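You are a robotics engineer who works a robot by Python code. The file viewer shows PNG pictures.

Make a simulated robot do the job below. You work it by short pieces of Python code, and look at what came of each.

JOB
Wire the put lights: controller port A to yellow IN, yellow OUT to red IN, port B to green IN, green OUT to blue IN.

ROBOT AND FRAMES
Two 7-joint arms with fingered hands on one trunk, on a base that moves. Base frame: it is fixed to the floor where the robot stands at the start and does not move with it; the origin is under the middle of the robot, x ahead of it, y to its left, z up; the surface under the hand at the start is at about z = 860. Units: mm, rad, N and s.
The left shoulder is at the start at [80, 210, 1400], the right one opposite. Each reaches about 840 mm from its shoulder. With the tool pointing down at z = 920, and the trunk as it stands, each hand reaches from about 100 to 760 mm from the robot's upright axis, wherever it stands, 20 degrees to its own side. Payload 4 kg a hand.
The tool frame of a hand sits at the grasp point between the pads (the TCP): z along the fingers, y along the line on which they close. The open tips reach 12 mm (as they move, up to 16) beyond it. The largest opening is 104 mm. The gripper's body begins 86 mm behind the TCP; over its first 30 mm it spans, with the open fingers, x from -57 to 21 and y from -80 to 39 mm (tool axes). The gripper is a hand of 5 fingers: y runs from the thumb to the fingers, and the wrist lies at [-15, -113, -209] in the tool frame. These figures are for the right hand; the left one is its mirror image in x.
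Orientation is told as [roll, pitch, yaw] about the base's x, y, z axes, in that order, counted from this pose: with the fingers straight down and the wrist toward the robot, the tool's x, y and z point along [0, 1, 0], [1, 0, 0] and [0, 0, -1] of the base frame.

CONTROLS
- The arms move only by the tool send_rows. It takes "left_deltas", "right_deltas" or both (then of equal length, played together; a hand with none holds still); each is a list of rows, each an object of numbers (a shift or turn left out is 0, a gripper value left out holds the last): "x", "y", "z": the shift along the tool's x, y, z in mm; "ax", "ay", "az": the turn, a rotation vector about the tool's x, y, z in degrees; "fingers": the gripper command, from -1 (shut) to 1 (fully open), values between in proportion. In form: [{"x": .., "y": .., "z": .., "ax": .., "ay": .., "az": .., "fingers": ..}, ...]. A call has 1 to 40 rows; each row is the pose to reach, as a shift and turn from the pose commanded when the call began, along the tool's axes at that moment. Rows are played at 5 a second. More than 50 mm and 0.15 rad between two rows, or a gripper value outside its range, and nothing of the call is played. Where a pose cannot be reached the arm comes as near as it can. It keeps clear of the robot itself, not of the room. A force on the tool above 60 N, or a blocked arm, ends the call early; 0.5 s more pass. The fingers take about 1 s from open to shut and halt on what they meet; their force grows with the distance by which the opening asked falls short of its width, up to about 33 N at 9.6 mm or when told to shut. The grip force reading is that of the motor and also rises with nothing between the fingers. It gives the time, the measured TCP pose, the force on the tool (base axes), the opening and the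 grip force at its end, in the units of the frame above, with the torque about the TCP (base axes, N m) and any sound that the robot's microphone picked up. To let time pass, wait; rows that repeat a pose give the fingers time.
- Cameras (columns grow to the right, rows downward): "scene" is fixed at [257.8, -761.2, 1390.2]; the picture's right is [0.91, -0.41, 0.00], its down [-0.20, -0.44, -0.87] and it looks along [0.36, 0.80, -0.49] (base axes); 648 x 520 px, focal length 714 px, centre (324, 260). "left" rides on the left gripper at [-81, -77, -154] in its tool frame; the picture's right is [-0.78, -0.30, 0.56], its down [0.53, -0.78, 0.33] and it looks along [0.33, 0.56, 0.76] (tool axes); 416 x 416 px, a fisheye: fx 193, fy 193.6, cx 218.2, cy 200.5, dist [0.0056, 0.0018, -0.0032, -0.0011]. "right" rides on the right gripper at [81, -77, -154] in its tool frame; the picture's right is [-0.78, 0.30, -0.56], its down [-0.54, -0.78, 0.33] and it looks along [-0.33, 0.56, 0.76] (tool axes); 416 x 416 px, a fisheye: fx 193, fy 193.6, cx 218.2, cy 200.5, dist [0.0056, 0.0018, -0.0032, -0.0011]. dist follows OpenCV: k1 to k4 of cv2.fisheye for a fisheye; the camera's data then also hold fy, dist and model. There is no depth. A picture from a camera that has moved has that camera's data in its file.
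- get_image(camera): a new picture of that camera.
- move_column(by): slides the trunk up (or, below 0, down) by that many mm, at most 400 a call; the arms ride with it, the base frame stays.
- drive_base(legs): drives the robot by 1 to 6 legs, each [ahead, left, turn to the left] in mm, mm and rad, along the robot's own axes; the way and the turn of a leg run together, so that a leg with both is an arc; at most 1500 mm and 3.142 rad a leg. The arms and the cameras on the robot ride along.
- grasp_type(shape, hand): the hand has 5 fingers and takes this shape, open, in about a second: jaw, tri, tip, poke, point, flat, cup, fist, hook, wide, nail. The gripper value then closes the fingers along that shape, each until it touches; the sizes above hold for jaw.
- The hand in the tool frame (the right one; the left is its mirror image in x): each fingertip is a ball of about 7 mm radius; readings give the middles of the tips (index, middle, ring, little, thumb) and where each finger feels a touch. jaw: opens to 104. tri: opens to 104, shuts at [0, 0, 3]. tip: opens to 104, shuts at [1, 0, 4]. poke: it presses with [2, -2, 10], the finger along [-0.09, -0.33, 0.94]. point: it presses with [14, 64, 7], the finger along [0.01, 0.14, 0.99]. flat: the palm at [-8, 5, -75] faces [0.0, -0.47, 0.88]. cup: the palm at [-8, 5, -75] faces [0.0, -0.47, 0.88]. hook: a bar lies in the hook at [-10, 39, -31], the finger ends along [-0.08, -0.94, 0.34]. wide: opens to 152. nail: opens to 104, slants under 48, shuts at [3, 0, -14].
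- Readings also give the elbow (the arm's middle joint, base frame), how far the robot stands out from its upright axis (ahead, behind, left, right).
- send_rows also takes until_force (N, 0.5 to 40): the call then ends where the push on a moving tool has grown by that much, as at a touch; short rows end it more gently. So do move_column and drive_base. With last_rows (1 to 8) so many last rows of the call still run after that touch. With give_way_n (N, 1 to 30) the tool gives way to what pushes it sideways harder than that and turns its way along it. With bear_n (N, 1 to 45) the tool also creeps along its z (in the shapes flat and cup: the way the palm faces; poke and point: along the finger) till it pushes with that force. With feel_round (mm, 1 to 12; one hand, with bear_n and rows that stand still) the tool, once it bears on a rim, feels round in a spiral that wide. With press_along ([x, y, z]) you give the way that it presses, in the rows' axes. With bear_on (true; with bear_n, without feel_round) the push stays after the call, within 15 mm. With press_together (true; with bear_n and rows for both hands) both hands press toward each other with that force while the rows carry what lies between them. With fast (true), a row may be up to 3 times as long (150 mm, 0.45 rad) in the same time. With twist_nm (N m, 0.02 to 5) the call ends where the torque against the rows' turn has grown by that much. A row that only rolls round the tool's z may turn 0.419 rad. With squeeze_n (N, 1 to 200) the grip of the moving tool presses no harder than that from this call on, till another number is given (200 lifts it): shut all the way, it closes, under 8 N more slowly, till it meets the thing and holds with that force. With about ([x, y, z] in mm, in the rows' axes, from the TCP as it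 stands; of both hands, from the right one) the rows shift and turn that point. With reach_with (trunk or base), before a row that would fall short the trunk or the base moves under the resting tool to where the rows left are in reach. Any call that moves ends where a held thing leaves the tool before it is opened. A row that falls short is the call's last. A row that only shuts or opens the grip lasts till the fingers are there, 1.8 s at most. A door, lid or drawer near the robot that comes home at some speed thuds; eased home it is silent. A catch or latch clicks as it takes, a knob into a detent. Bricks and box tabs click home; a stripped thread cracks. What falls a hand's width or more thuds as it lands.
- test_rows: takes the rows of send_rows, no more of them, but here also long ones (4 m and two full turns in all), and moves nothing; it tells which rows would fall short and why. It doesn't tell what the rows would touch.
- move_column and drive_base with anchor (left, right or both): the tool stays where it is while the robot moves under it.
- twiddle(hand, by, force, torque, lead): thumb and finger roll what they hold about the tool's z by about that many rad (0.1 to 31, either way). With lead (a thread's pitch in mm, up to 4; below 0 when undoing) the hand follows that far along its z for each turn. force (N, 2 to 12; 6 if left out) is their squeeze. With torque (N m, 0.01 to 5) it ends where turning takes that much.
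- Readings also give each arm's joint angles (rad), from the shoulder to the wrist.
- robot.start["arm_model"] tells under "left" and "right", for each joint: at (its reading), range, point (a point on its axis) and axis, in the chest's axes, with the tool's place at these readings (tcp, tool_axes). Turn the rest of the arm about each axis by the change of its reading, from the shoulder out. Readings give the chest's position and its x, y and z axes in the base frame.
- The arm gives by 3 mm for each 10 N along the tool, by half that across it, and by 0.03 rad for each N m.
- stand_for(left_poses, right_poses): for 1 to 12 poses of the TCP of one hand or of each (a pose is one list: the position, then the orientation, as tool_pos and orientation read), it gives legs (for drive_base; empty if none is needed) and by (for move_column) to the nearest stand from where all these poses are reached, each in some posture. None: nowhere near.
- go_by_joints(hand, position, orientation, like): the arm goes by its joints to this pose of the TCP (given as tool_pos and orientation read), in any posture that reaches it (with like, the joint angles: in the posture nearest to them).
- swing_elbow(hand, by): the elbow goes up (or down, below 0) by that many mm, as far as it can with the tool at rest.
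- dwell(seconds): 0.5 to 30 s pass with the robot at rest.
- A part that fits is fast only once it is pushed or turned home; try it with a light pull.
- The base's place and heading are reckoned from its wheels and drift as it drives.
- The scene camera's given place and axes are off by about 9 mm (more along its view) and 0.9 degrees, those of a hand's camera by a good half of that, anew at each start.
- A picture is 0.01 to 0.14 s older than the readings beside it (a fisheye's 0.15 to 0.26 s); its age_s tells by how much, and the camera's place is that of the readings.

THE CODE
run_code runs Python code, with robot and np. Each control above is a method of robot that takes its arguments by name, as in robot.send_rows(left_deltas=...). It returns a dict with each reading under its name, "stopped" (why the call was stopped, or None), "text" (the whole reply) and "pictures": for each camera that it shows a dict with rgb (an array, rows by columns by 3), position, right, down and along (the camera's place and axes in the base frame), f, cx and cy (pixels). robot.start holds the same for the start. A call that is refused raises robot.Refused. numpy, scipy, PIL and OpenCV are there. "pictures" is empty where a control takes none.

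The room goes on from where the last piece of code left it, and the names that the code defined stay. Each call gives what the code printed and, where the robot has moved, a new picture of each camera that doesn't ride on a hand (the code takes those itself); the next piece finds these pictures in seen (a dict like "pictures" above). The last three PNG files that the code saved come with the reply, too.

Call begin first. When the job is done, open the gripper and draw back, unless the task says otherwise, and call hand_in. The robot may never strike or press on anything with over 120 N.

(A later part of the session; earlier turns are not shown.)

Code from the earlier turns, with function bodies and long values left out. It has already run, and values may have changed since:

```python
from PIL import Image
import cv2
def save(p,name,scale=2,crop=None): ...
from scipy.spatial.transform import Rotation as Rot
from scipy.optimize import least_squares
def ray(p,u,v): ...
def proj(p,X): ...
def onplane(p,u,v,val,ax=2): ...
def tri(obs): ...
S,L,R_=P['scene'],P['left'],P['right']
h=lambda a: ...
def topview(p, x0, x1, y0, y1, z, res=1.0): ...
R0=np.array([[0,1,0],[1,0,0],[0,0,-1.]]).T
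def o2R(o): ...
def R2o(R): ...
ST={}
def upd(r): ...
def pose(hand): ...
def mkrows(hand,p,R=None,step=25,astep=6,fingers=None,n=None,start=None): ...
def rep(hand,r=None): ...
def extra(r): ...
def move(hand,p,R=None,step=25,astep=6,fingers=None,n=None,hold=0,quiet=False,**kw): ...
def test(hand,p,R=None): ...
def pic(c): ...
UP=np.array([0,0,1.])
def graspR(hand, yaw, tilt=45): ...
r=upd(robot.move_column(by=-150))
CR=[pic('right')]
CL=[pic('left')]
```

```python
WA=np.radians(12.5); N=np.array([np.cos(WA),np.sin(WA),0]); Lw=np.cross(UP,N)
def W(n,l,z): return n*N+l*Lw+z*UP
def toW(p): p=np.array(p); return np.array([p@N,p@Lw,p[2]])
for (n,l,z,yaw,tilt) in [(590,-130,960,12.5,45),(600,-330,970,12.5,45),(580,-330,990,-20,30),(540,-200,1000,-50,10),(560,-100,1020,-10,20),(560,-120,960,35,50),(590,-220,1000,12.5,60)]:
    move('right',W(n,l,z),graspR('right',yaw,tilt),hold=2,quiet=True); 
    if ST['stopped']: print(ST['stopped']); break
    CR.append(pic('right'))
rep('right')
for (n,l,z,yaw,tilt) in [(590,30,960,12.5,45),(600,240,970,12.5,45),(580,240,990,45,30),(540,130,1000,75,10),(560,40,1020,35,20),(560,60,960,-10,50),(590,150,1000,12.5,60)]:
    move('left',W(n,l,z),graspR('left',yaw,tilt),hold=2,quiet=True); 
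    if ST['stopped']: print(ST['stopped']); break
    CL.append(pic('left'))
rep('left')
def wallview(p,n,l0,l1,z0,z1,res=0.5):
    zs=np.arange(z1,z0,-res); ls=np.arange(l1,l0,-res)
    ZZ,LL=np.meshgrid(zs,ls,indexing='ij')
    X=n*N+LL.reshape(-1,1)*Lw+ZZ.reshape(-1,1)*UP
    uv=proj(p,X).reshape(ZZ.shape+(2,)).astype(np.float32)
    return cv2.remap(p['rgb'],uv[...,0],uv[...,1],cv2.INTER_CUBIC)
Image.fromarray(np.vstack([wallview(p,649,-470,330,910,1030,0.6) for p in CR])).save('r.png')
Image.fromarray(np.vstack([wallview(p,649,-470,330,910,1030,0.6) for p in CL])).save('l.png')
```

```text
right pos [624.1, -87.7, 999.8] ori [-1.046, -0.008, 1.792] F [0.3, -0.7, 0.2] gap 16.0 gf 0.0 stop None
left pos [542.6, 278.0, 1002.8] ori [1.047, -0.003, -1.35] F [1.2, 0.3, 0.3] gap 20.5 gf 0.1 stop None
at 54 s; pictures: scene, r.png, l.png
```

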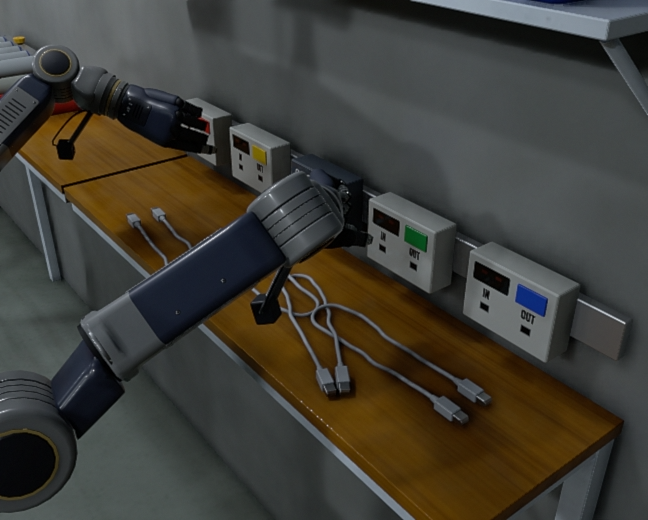

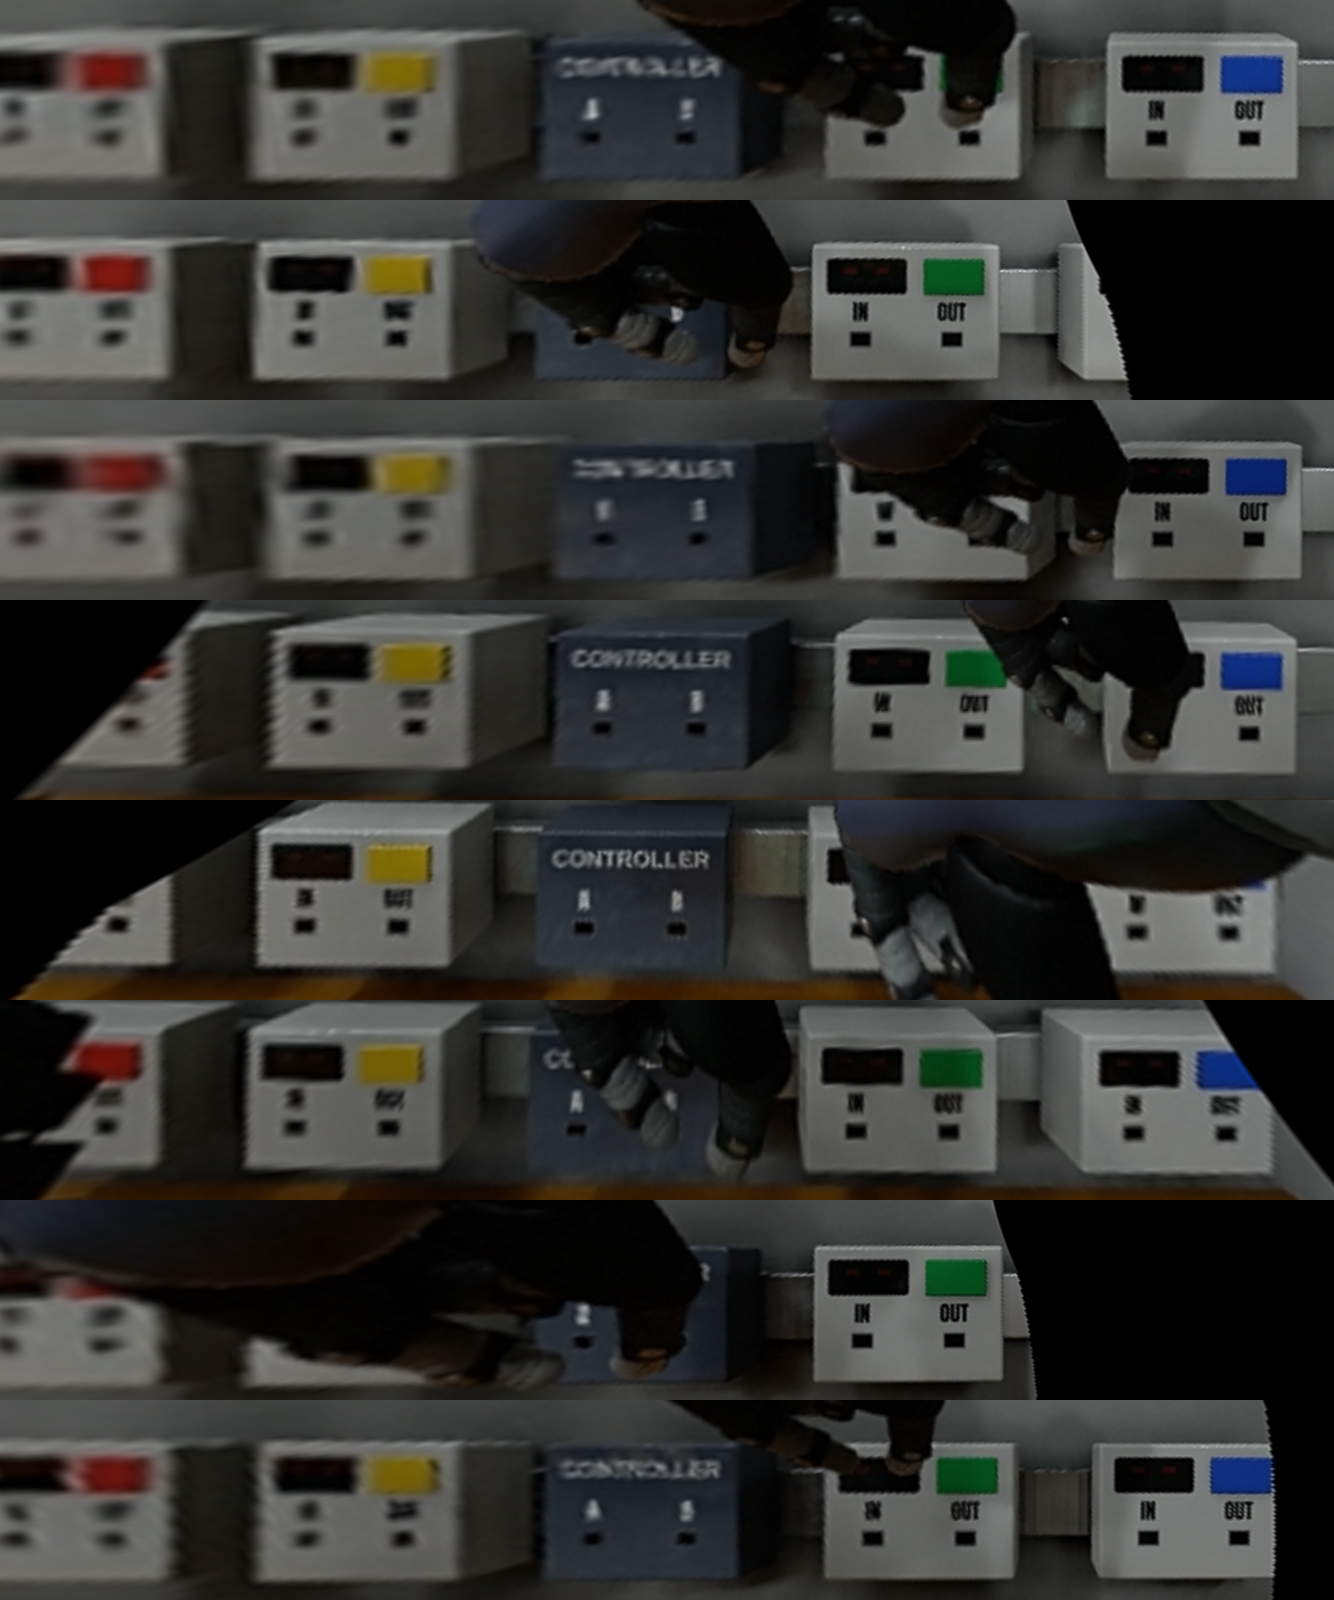

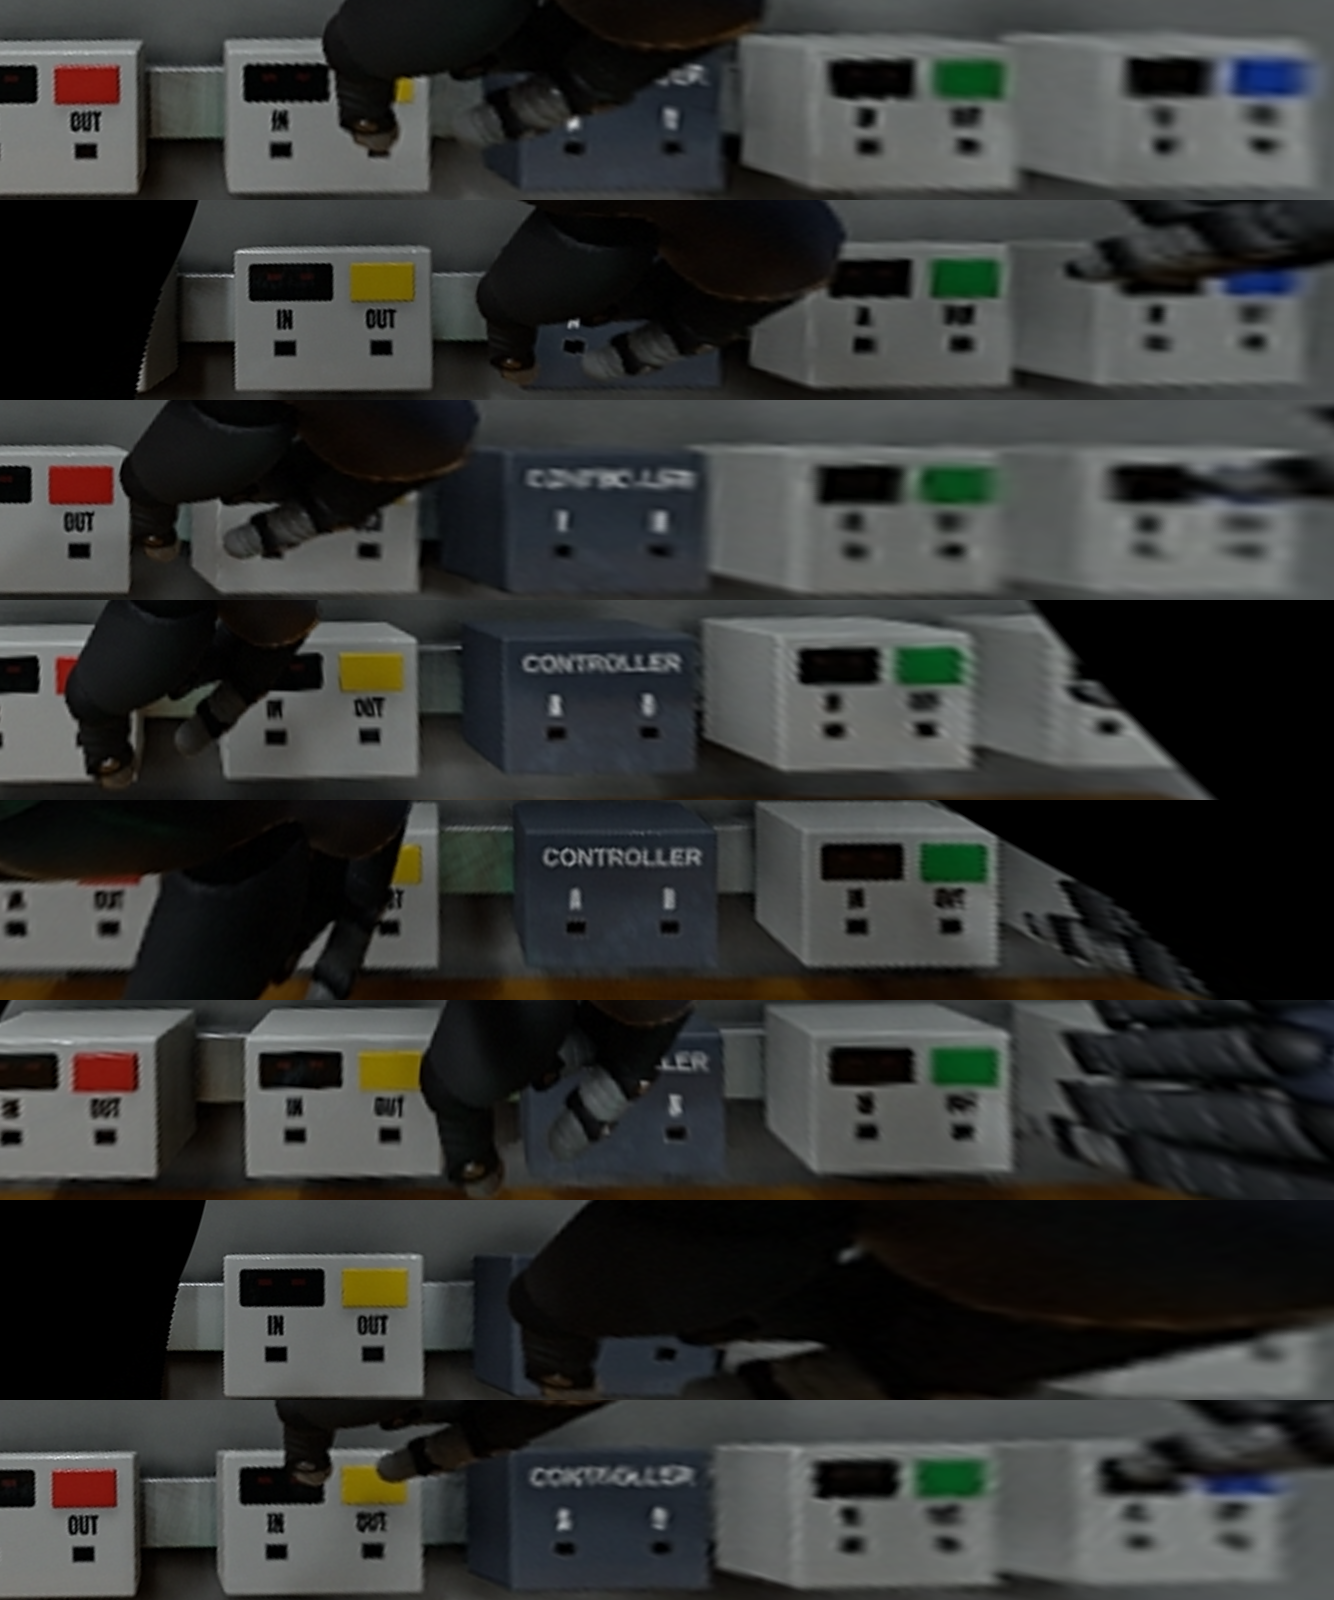

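```python
obsR=[dict(yIN=(303,137),yOUT=(398,137),A=(590,137),B=(685,137),gIN=(875,138),gOUT=(969,138),bIN=(1156,138),bOUT=(1249,138)),
dict(rOUT=(113,337),yIN=(303,338),yOUT=(396,338),gIN=(860,339),gOUT=(951,339)),
dict(yOUT=(413,539),A=(604,538),B=(698,538),gIN=(885,539),bIN=(1162,539),bOUT=(1254,539)),
dict(yIN=(319,726),yOUT=(414,727),A=(602,728),B=(696,728),gIN=(881,730),gOUT=(973,731),bOUT=(1249,733)),
dict(rOUT=(118,925),yIN=(305,926),yOUT=(398,926),A=(584,928),B=(677,928),bIN=(1137,932),bOUT=(1229,933)),
dict(rOUT=(106,1126),yIN=(295,1127),yOUT=(389,1128),A=(576,1129),gIN=(856,1131),gOUT=(948,1132),bIN=(1133,1133),bOUT=(1226,1134)),
dict(A=(583,1341),gIN=(862,1340),gOUT=(954,1340)),
dict(yIN=(306,1539),yOUT=(402,1539),A=(593,1538),B=(685,1538),gIN=(872,1538),gOUT=(964,1538),bIN=(1148,1538),bOUT=(1239,1538))]
obsL=[dict(rOUT=(86,150),yIN=(281,150),A=(574,148),B=(672,147),gIN=(869,146),gOUT=(967,146),rIN=(-11,150)),
dict(yIN=(285,348),yOUT=(381,347),gIN=(865,344),gOUT=(961,344)),
dict(rOUT=(79,550),yOUT=(368,550),A=(563,550),B=(659,551),rIN=(-17,550)),
dict(yIN=(276,737),yOUT=(369,736),A=(556,733),B=(650,732),gIN=(834,730),gOUT=(926,729)),
dict(rIN=(15,929),rOUT=(109,928),A=(576,927),B=(669,927),gIN=(856,927),gOUT=(951,926)),
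dict(rIN=(11,1137),rOUT=(105,1137),yIN=(295,1135),yOUT=(390,1135),B=(675,1133),gIN=(867,1132),gOUT=(962,1131)),
dict(yIN=(276,1354),yOUT=(373,1354),B=(666,1354)),
dict(rOUT=(83,1554),yIN=(276,1552),yOUT=(372,1551),A=(565,1548),B=(660,1547),gIN=(852,1545),gOUT=(947,1544),rIN=(-13,1554))]
def refine(p,n,l,z):
    for it in range(2):
        im=wallview(p,n,l-12,l+12,z-8,z+8,0.25).astype(float).mean(2)
        border=np.r_[im[-3:].ravel(),im[:,:3].ravel(),im[:,-3:].ravel()]
        bg=np.median(border); mn=np.percentile(im,3)
        w=np.clip((bg-im)/(bg-mn)-0.35,0,0.45)
        nlab,lab=cv2.connectedComponents((w>0).astype(np.uint8))
        k=lab[im.shape[0]//2,im.shape[1]//2]
        w=w*(lab==k)
        yy,xx=np.mgrid[:im.shape[0],:im.shape[1]]
        l=l+12-0.25*(w*xx).sum()/w.sum(); z=z+8-0.25*(w*yy).sum()/w.sum()
    return l,z
OBS=[]
for hand,C,O in(('right',CR,obsR),('left',CL,obsL)):
    for i,(p,o) in enumerate(zip(C,O)):
        for k,(x,y) in o.items():
            l0,z0=330-0.6*x,1030-0.6*(y-200*i)
            l,z=refine(p,649,l0,z0)
            if not np.hypot(l-l0,z-z0)<2.5: print('skip',hand,i,k,l-l0,z-z0); continue
            OBS.append((hand,i,p,k,proj(p,W(649,l,z))))
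names=['rIN','rOUT','yIN','yOUT','A','B','gIN','gOUT','bIN','bOUT']
def corr(p,c):
    q=dict(p); A=np.stack([p['right'],p['down'],p['along']],1)
    U,_,Vt=np.linalg.svd(A);A=U@Vt
    q['position']=p['position']+A@c[:3]; B=A@Rot.from_rotvec(c[3:6]).as_matrix()
    q['right'],q['down'],q['along']=B.T
    return q
Sobs=dict(A=(607,406),B=(656,435),gIN=(765,495),gOUT=(826,533),bIN=(968,613),bOUT=(1050,660),yIN=(482,333),yOUT=(521,356),rIN=(380,275),rOUT=(412,294))
def ports(x):
    a,n,z=x[12:15]; Nn=np.array([np.cos(a),np.sin(a),0]); Ll=np.cross(UP,Nn)
    return {k:n*Nn+x[15+i]*Ll+z*UP for i,k in enumerate(names)}
def res(x):
    Pp=ports(x); out=[]
    for hand,i,p,k,uv in OBS:
        out+=list((proj(corr(p,x[:6] if hand=='right' else x[6:12]),Pp[k])-uv)/0.4)
    out+=list(x[:3]/4)+list(x[6:9]/4)+list(x[3:6]/0.008)+list(x[9:12]/0.008)
    return np.array(out)
x0=np.r_[np.zeros(12),WA,649,950,[320,264,152,96,-18,-74,-186,-242,-354,-410]]
sol=least_squares(res,x0,loss='soft_l1',x_scale=np.r_[[1,1,1,.003,.003,.003]*2,.003,np.ones(12)])
x=sol.x; print(x[:3],np.degrees(x[3:6]),x[6:9],np.degrees(x[9:12]),np.degrees(x[12]),x[13:])
e=res(x)[:-12].reshape(-1,2)*0.4; print('rms',np.sqrt((e**2).mean()),np.abs(e).max())
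for hand in('right','left'):
    for i in range(8): print(hand,i,np.mean([ee for ee,o in zip(e,OBS) if o[0]==hand and o[1]==i],0))
print(np.sqrt(np.diag(np.linalg.inv(sol.jac.T@sol.jac))))
```

```text
[-1.38 -2.74 -8.4 ] [-0.59  0.17 -0.26] [-2.38  9.85 -4.3 ] [-0.18 -0.03  0.51] 12.34585202185365 [ 661.46  943.15  353.32  293.    173.27  113.26   -7.98  -68.04 -188.12 -248.03 -367.6  -427.2 ]
rms 0.6057339794402937 2.353737814864303
right 0 [-0.03 -0.16]
right 1 [-0.25  0.12]
right 2 [-0.05  0.35]
right 3 [-0.41 -0.03]
right 4 [ 0.18 -0.06]
right 5 [ 0.28 -0.55]
right 6 [-0.39  0.2 ]
right 7 [0.17 0.1 ]
left 0 [0.03 0.43]
left 1 [ 1.18 -0.34]
left 2 [-0.83  0.36]
left 3 [ 0.44 -0.99]
left 4 [-1.77  0.14]
left 5 [0.66 0.74]
left 6 [-0.35 -0.29]
left 7 [-0.36 -0.54]
[0.78 0.75 0.61 0.   0.   0.   1.05 1.07 0.71 0.   0.   0.   0.   0.32 0.63 1.41 1.32 1.18 1.15 1.04 1.03 1.01 1.04 1.14 1.25]
at 54 s; pictures: none, as the robot has not moved
```

```python
CAL={'right':x[:6].copy(),'left':x[6:12].copy()}
PORT=ports(x); WA0=WA; N0,Lw0=N.copy(),Lw.copy()
for hand,C in(('right',CR),('left',CL)):
    for p in C:
        p0,R=p['pose']; print(hand,R.T@(p['position']-p0),R.T@p['along'],p['age_s'])
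def cpic(hand):
    q=corr(pic(hand),CAL[hand]); q['tips']=np.array(ST[hand+'_fingertips']); return q
def vcam(p,target,fov=30,size=700,up=UP):
    o=p['position']; a=np.array(target,float)-o; a/=np.linalg.norm(a); r=np.cross(a,up); r/=np.linalg.norm(r); d=np.cross(a,r)
    f=size/2/np.tan(np.radians(fov/2))
    uu,vv=np.meshgrid(np.arange(size)-size/2,np.arange(size)-size/2)
    X=o+100*(a+uu.reshape(-1,1)/f*r+vv.reshape(-1,1)/f*d)
    uv=proj(p,X).reshape(size,size,2).astype(np.float32)
    im=cv2.remap(p['rgb'],uv[...,0],uv[...,1],cv2.INTER_CUBIC)
    return dict(rgb=im,position=o,right=r,down=d,along=a,f=f,cx=size/2,cy=size/2)
def bright(im,g=0.7): return (255*(im/255.)**g).astype(np.uint8)
def circ(v,X,rad,col=(0,255,0)):
    uv=proj(v,X); r=rad*v['f']/np.linalg.norm(X-v['position'])
    cv2.circle(v['rgb'],(int(uv[0]*16),int(uv[1]*16)),int(r*16),col,1,cv2.LINE_AA,4)
def tipsW(hand):
    p0,R=pose(hand); t=np.array(ST[hand+'_fingertips']); return p0+R@t[0],p0+R@t[4]
ims=[]
for hand in('left','right'):
    q=cpic(hand); v=vcam(q,pose(hand)[0],30); v['rgb']=bright(v['rgb'],0.6)
    for t in tipsW(hand): circ(v,t,7)
    ims.append(v['rgb'])
Image.fromarray(np.hstack(ims)).save('a.png')
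a=vcam(corr(CR[1],CAL['right']),[545,-160,870],50);b=vcam(corr(CL[2],CAL['left']),[450,370,870],50)
Image.fromarray(np.hstack([a['rgb'],b['rgb']])).save('b.png')
```

```text
right [  80.45  -76.81 -154.59] [-0.33  0.56  0.76] 0.201
right [  81.18  -75.05 -154.27] [-0.33  0.56  0.76] 0.192
right [  79.56  -76.66 -152.98] [-0.33  0.56  0.76] 0.213
right [  79.83  -74.93 -153.84] [-0.33  0.56  0.76] 0.207
right [  81.72  -76.16 -154.35] [-0.33  0.56  0.76] 0.2
right [  82.9   -76.71 -155.31] [-0.34  0.55  0.76] 0.19
right [  79.    -76.8  -154.12] [-0.34  0.56  0.76] 0.214
right [  80.79  -76.67 -154.14] [-0.33  0.56  0.76] 0.189
left [ -82.08  -75.76 -153.33] [0.33 0.56 0.76] 0.213
left [ -81.26  -76.61 -154.64] [0.33 0.56 0.76] 0.211
left [ -83.45  -75.09 -153.68] [0.33 0.56 0.76] 0.217
left [ -79.71  -76.6  -153.42] [0.33 0.56 0.76] 0.194
left [ -81.66  -76.81 -153.76] [0.33 0.56 0.76] 0.203
left [ -82.02  -76.7  -154.18] [0.33 0.56 0.76] 0.212
left [ -82.23  -76.81 -154.5 ] [0.33 0.56 0.76] 0.203
left [ -82.83  -74.97 -156.05] [0.33 0.56 0.76] 0.197
at 54 s; pictures: a.png, b.png
```

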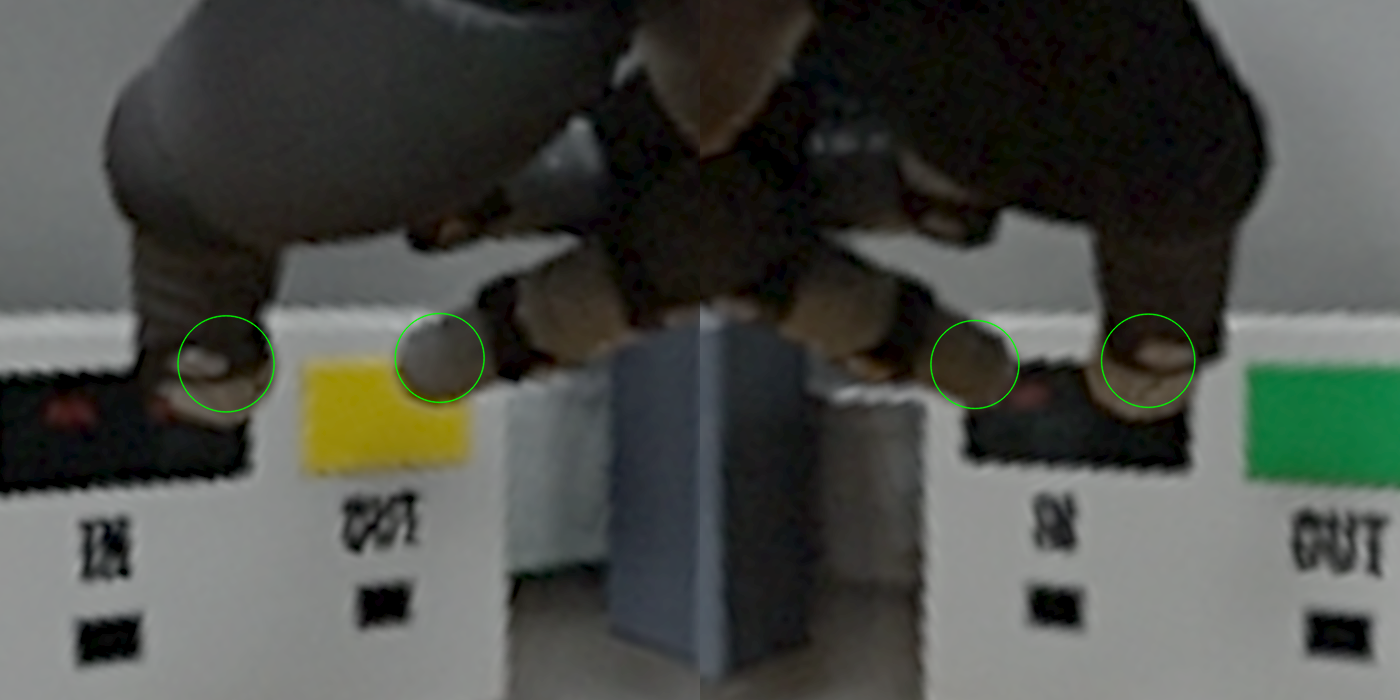

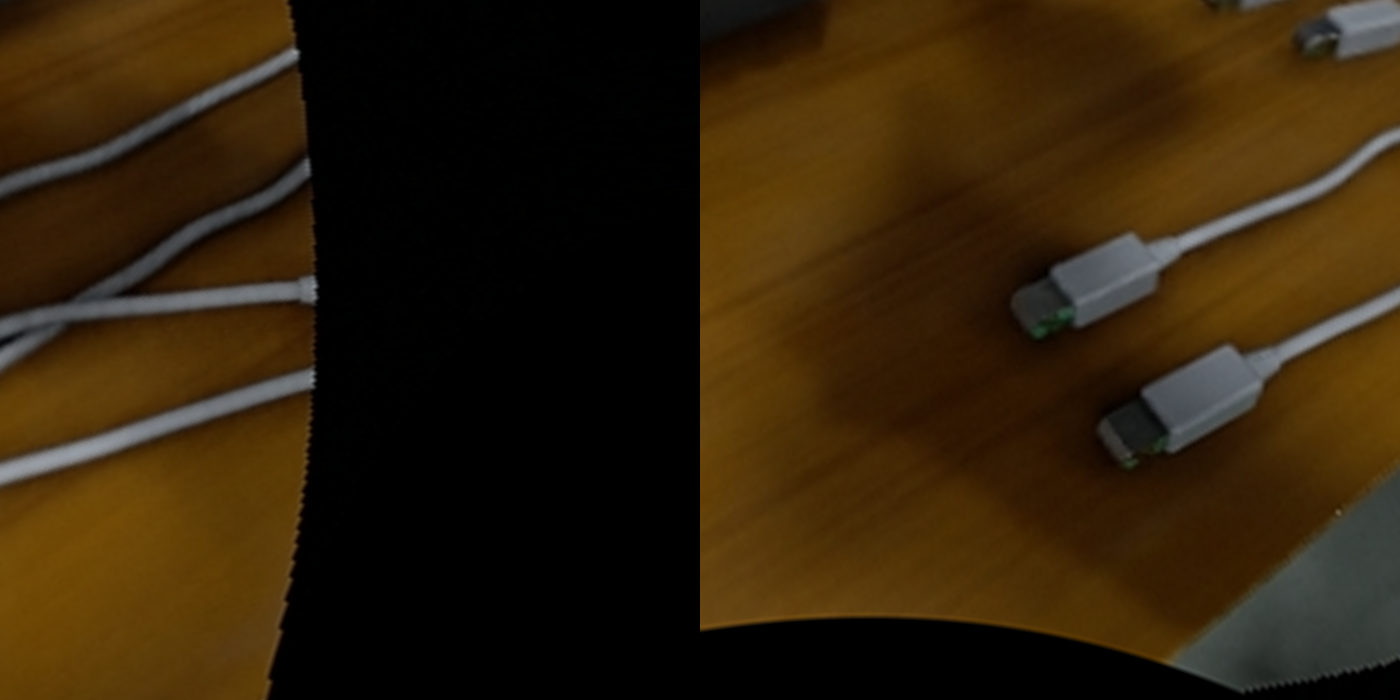

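```python
def settle(hand=None,s=0.6):
    return upd(robot.dwell(seconds=s))
V=[]
for (p,yaw) in [([450,360,960],90),([430,390,930],90),([470,400,930],60)]:
    move('left',p,graspR('left',yaw,40),hold=1); settle(); q=cpic('left'); V.append(q)
    p0,R=pose('left'); qq=pic('left'); print(p0,R.T@(qq['position']-p0))
Image.fromarray(np.vstack([np.hstack([bright(topview(q,400,520,300,440,z,0.25)) for z in (860,872)]) for q in V])).save('a.png')
save(V[1],'left.png',2.5)
```

```text
left pos [450.1, 355.7, 959.7] ori [0.699, -0.006, 0.001] F [0.5, -0.4, 0.1] gap 20.5 gf 0.1 stop None
[450.3 355.7 959.8] [ -81.99  -76.69 -153.24]
left pos [430.9, 390.2, 931.7] ori [0.705, 0.005, -0.002] F [0.1, -0.8, 0.1] gap 20.5 gf 0.1 stop None
[430.9 389.9 932. ] [ -82.62  -77.4  -154.35]
left pos [469.3, 401.8, 928.1] ori [0.697, -0.002, -0.522] F [-0.4, -0.4, -0.3] gap 20.5 gf 0.1 stop None
[469.4 401.7 927.9] [ -83.88  -77.62 -153.73]
at 61 s; pictures: scene, a.png, left.png
```

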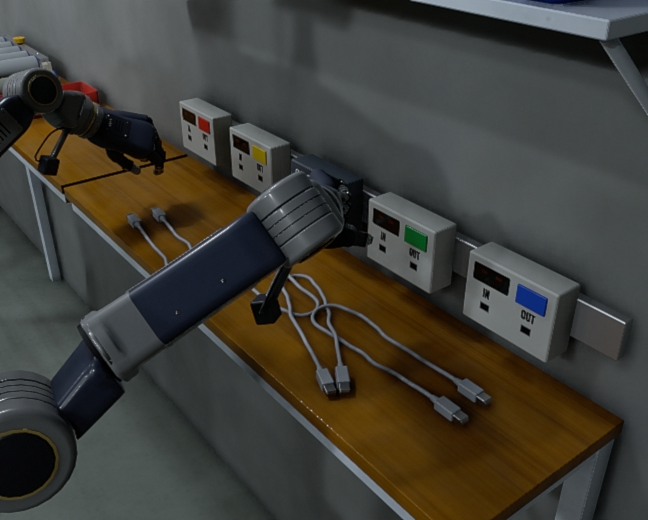

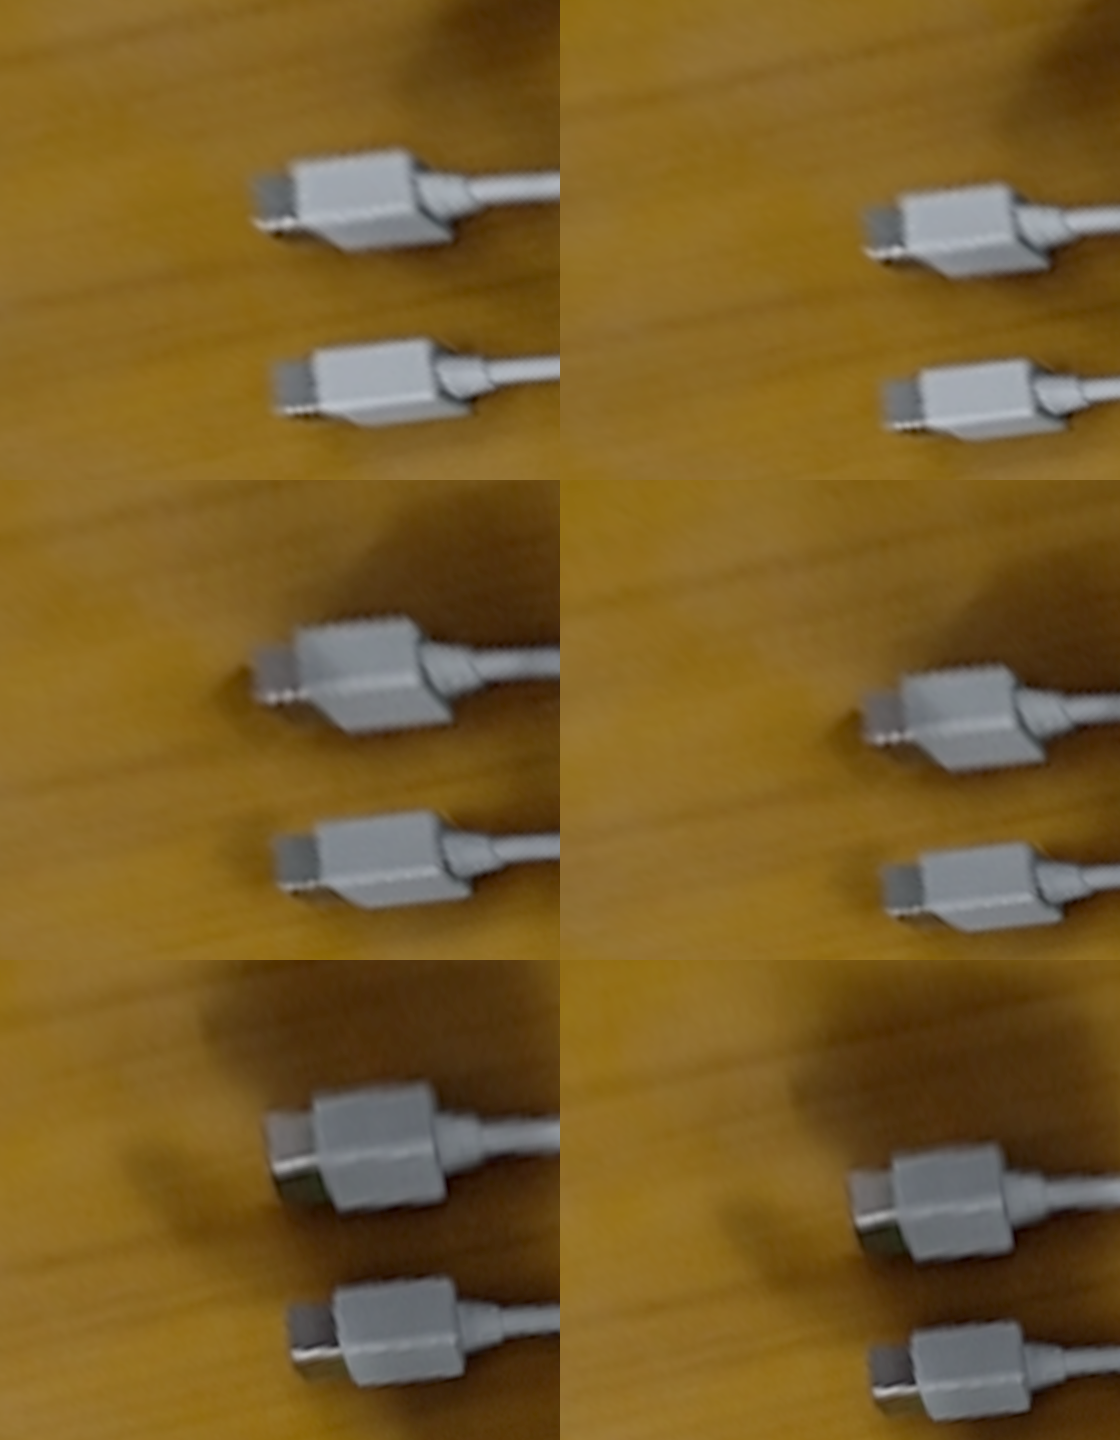

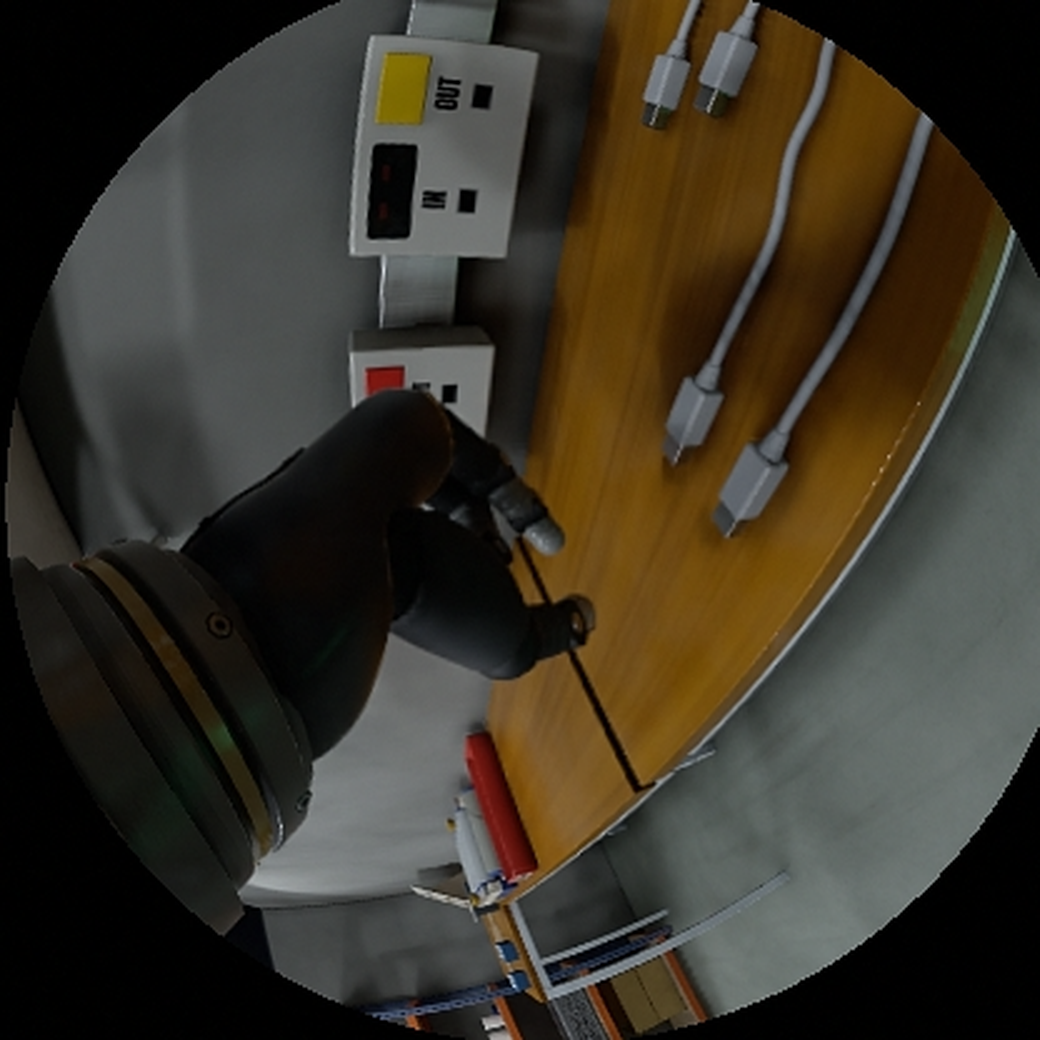

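```python
MNT={}
for hand,C in(('right',CR),('left',CL)):
    rel=[p['pose'][1].T@np.stack([p['right'],p['down'],p['along']],1) for p in C]
    m=Rot.from_matrix(np.array(rel)).mean(); MNT[hand]=(np.array([81 if hand=='right' else -81,-77,-154.]),m.as_matrix())
    print(np.degrees((Rot.from_matrix(np.array(rel))*m.inv()).as_rotvec()))
def viaTCP(p):
    q=dict(p); p0,R=p['pose']; t,M=MNT[p['hand']]; q['position']=p0+R@t; q['right'],q['down'],q['along']=(R@M).T; return q
OBS0=OBS
OBS=[(a,b,viaTCP(p),k,uv) for a,b,p,k,uv in OBS0]
sol2=least_squares(res,x0,loss='soft_l1',x_scale=np.r_[[1,1,1,.003,.003,.003]*2,.003,np.ones(12)])
x2=sol2.x; print(x2[:3],np.degrees(x2[3:6]),x2[6:9],np.degrees(x2[9:12]),np.degrees(x2[12]),x2[13:])
e=res(x2)[:-12].reshape(-1,2)*0.4; print('rms',np.sqrt((e**2).mean()),np.abs(e).max())
for hand in('right','left'):
    for i in range(8): print(hand,i,np.mean([ee for ee,o in zip(e,OBS) if o[0]==hand and o[1]==i],0))
OBS=OBS0
```

```text
[[-0.03  0.09  0.01]
 [-0.02  0.04  0.06]
 [-0.1   0.04 -0.02]
 [ 0.07 -0.03 -0.08]
 [-0.02  0.07 -0.  ]
 [ 0.17 -0.1   0.07]
 [-0.07 -0.12  0.01]
 [ 0.    0.01 -0.05]]
[[-0.08  0.02 -0.06]
 [-0.05  0.05  0.03]
 [ 0.06 -0.14 -0.04]
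 [-0.03 -0.05 -0.14]
 [-0.04 -0.03  0.13]
 [ 0.06  0.01 -0.06]
 [ 0.02  0.06  0.11]
 [ 0.06  0.09  0.03]]
[ 0.85 -3.55 -8.51] [-0.88 -0.18 -0.05] [-3.73  7.46 -2.93] [-0.07  0.1   0.41] 12.058586900623574 [ 661.87  943.32  355.53  294.71  173.54  113.54   -6.65  -66.77 -186.48 -246.39 -365.4  -425.22]
rms 0.5475183683971371 1.8700849690275163
right 0 [ 0.05 -0.29]
right 1 [-0.3  -0.36]
right 2 [-0.01  0.32]
right 3 [-0.37  0.09]
right 4 [ 0.23 -0.18]
right 5 [-0.02 -0.1 ]
right 6 [0.86 0.83]
right 7 [-0.09  0.22]
left 0 [-0.06  0.38]
left 1 [ 0.5  -0.38]
left 2 [0.36 0.04]
left 3 [ 0.01 -0.27]
left 4 [-0.47  0.02]
left 5 [0.9  1.11]
left 6 [-0.53  0.18]
left 7 [-0.61 -1.1 ]
at 61 s; pictures: none, as the robot has not moved
```

```python
def avgp(p):
    q=viaTCP(p); o=dict(p)
    for k in('position','right','down','along'): o[k]=(np.array(p[k])+q[k])/2
    return o
OBS=[(a,b,avgp(p),k,uv) for a,b,p,k,uv in OBS0]
sol2=least_squares(res,x0,loss='soft_l1',x_scale=np.r_[[1,1,1,.003,.003,.003]*2,.003,np.ones(12)])
x=sol2.x; print(x[:3],np.degrees(x[3:6]),x[6:9],np.degrees(x[9:12]),np.degrees(x[12]),x[13:])
e=res(x)[:-12].reshape(-1,2)*0.4; print('rms',np.sqrt((e**2).mean()),np.abs(e).max())
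CAL={'right':x[:6].copy(),'left':x[6:12].copy()}; PORT=ports(x)
WA=x[12]; N=np.array([np.cos(WA),np.sin(WA),0]); Lw=np.cross(UP,N); NF=x[13]; WAd=np.degrees(WA)
def cpic(hand):
    q=corr(avgp(pic(hand)),CAL[hand]); q['tips']=np.array(ST[hand+'_fingertips']); return q
def tv2uv(q,X,Y,i): return proj(q,[520-0.25*(Y-480*i),440-0.25*X,860])
cs={'ff':[(292,163),(297,627),(315,1095)],'rf':[(408,148),(412,616),(430,1082)],'rn':[(412,208),(418,675),(435,1145)],'fn':[(298,222),(302,688),(320,1158)],'bf':[(345,252),(350,733),(338,1212)],'br':[(452,240),(452,722),(445,1200)],'tipn':[(254,225),(255,697),(272,1167)]}
for k,v in cs.items(): print(k,*tri([(V[i],*tv2uv(V[i],*v[i],i)) for i in range(3)]))
print(PORT)
```

```text
[-0.13 -2.98 -8.56] [-0.73 -0.   -0.15] [-3.29  8.33 -3.71] [-0.14  0.03  0.45] 12.192648282491803 [ 661.58  943.45  354.25  293.69  173.34  113.34   -7.41  -67.5  -187.43 -247.22 -366.5  -426.2 ]
rms 0.5122856551569497 1.9192741122066082
ff [472.89 356.67 870.24] [0.6, 0.7, 0.5]
rf [476.8  330.39 869.34] [0.4, 0.3, 0.6]
rn [462.8  329.28 869.15] [0.5, 0.6, 0.4]
fn [459.29 355.92 869.58] [0.5, 0.6, 0.4]
bf [458.95 355.85 857.4 ] [0.6, 0.9, 0.7]
br [461.51 328.79 857.89] [0.3, 0.3, 0.6]
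tipn [459.01 368.07 868.02] [0.1, 0.1, 0.2]
{'rIN': array([571.84, 485.99, 943.45]), 'rOUT': array([584.63, 426.79, 943.45]), 'yIN': array([610.05, 309.15, 943.45]), 'yOUT': array([622.72, 250.5 , 943.45]), 'A': array([648.22, 132.49, 943.45]), 'B': array([660.91,  73.75, 943.45]), 'gIN': array([686.24, -43.47, 943.45]), 'gOUT': array([ 698.87, -101.92,  943.45]), 'bIN': array([ 724.06, -218.51,  943.45]), 'bOUT': array([ 736.67, -276.86,  943.45])}
at 61 s; pictures: none, as the robot has not moved
```

```python
from scipy.optimize import minimize
ZT=857.6
def boxfaces(x0,x1,hy,hz):
    c=lambda a,b,d:[a,b*hy,d*hz]
    return [(np.array([c(x0,-1,1),c(x1,-1,1),c(x1,1,1),c(x0,1,1)]),[0,0,1]),(np.array([c(x0,-1,-1),c(x1,-1,-1),c(x1,1,-1),c(x0,1,-1)]),[0,0,-1]),
     (np.array([c(x0,1,-1),c(x1,1,-1),c(x1,1,1),c(x0,1,1)]),[0,1,0]),(np.array([c(x0,-1,-1),c(x1,-1,-1),c(x1,-1,1),c(x0,-1,1)]),[0,-1,0]),
     (np.array([c(x0,-1,-1),c(x0,1,-1),c(x0,1,1),c(x0,-1,1)]),[-1,0,0]),(np.array([c(x1,-1,-1),c(x1,1,-1),c(x1,1,1),c(x1,-1,1)]),[1,0,0])]
BODY=boxfaces(-13,13,7,6); TIP=boxfaces(13,25,5.7,3.8)
_a=np.linspace(0,2*np.pi,12,endpoint=False)
BOOT=np.vstack([np.c_[np.full(12,-13),4.2*np.cos(_a),4.2*np.sin(_a)],np.c_[np.full(12,-23),3.0*np.cos(_a),3.0*np.sin(_a)]])
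def drawplug(v,c,R,col=(255,0,0)):
    for faces,cc in((BODY,col),(TIP,(0,255,255))):
        for P4,nn in faces:
            Pw=c+P4@R.T
            if (v['position']-Pw[0])@(R@nn)>0:
                cv2.polylines(v['rgb'],[(proj(v,Pw)*16).astype(np.int32)],True,cc,1,cv2.LINE_AA,4)
    cv2.polylines(v['rgb'],[(proj(v,c+np.array([[-13,0,0],[-35,0,0]])@R.T)*16).astype(np.int32)],False,col,1,cv2.LINE_AA,4)
def labels(v,c,R):
    lab=np.zeros(v['rgb'].shape[:2],np.uint8); items=[]
    def box(faces,k0):
        for i,(P4,nn) in enumerate(faces):
            Pw=c+P4@R.T
            if (v['position']-Pw[0])@(R@nn)>0: cv2.fillConvexPoly(lab,(proj(v,Pw)*16).astype(np.int32),k0+i,8,4)
    def boot(): cv2.fillConvexPoly(lab,cv2.convexHull((proj(v,c+BOOT@R.T)*16).astype(np.int32)),13,8,4)
    if (R.T@(v['position']-c))[0]<0: box(TIP,7);box(BODY,1);boot()
    else: boot();box(BODY,1);box(TIP,7)
    return lab
def PR(yaw,pitch=0,roll=0): return Rot.from_euler('ZYX',[yaw,-pitch,roll],degrees=True).as_matrix()
def grayness(rgb):
    f=rgb.astype(float)+2; return np.clip((f[...,2]/f[...,0]-0.35)/0.55,0,1)
def fit_table(qs,xy,yaw,z=None,show='a.png',free_z=False):
    z=z or ZT+6
    c0=np.array([xy[0],xy[1],z]); vs=[]
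    for q in qs:
        d=np.linalg.norm(c0-q['position']); v=vcam(q,c0,np.degrees(2*np.arctan(40/d)),320); v['g']=grayness(v['rgb']); vs.append(v)
    def cost(t):
        c=np.array([t[0],t[1],t[3] if free_z else z]); R=PR(t[2]); s=0
        for v in vs:
            lab=labels(v,c,R); m=((lab>=1)&(lab<=6))|(lab==13); s+=((0.5-v['g'])*m).sum()+0.2*((0.3-v['g'])*((lab>6)&(lab<13))).sum()
        return s
    t=np.array([xy[0],xy[1],yaw,z])
    for sc in(4,1.5):
        t=minimize(cost,t,method='Nelder-Mead',options=dict(initial_simplex=np.vstack([t,t+np.diag([sc,sc,2*sc,sc/2])]),xatol=.05,fatol=1)).x
    c=np.array([t[0],t[1],t[3] if free_z else z])
    ims=[]
    for q in qs:
        d=np.linalg.norm(c-q['position']); v=vcam(q,c,np.degrees(2*np.arctan(45/d)),600); v['rgb']=bright(v['rgb']); drawplug(v,c,PR(t[2])); ims.append(v['rgb'])
    if show: Image.fromarray(np.hstack(ims)).save(show)
    return c,t[2]
def goto(hand,p,R=None,tol=0.8,**kw):
    move(hand,p,R,hold=1,quiet=True,**kw)
    if ST['stopped']: print('STOP',ST['stopped']); rep(hand); return
    for i in range(2):
        p0,Rc=pose(hand)
        if np.linalg.norm(p0-p)<tol and (R is None or Rot.from_matrix(Rc.T@R).magnitude()<0.008): break
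        move(hand,p,R,hold=1,quiet=True)
    rep(hand)
print(fit_table(V,(468,343),95,show='b.png',free_z=True), fit_table(V,(426,338),95,show=None,free_z=True))
goto('right',W(570,-300,1000),graspR('right',WAd,45))
goto('left',[545,235,930],graspR('left',90,40)); settle(); V2=[cpic('left')]
goto('left',[575,210,930],graspR('left',75,40)); settle(); V2.append(cpic('left'))
Image.fromarray(np.vstack([bright(topview(q,480,640,50,300,ZT+12,0.33)) for q in V2])).save('a.png')
```

```text
(array([465.4 , 341.25, 866.16]), np.float64(95.90397350887898)) (array([421.9 , 336.65, 865.81]), np.float64(95.80320165334058))
right pos [621.7, -172.3, 1001.2] ori [-0.786, 0.004, 1.786] F [-0.3, -0.5, 0.2] gap 16.0 gf 0.1 stop None
left pos [546.8, 234.2, 929.8] ori [0.696, 0.002, -0.003] F [0.3, -0.1, -0.3] gap 20.5 gf 0.2 stop None
left pos [575.1, 209.4, 931.0] ori [0.695, -0.004, -0.269] F [-1.1, 0.7, -0.1] gap 20.5 gf 0.0 stop None
at 71 s; pictures: scene, b.png, a.png
```

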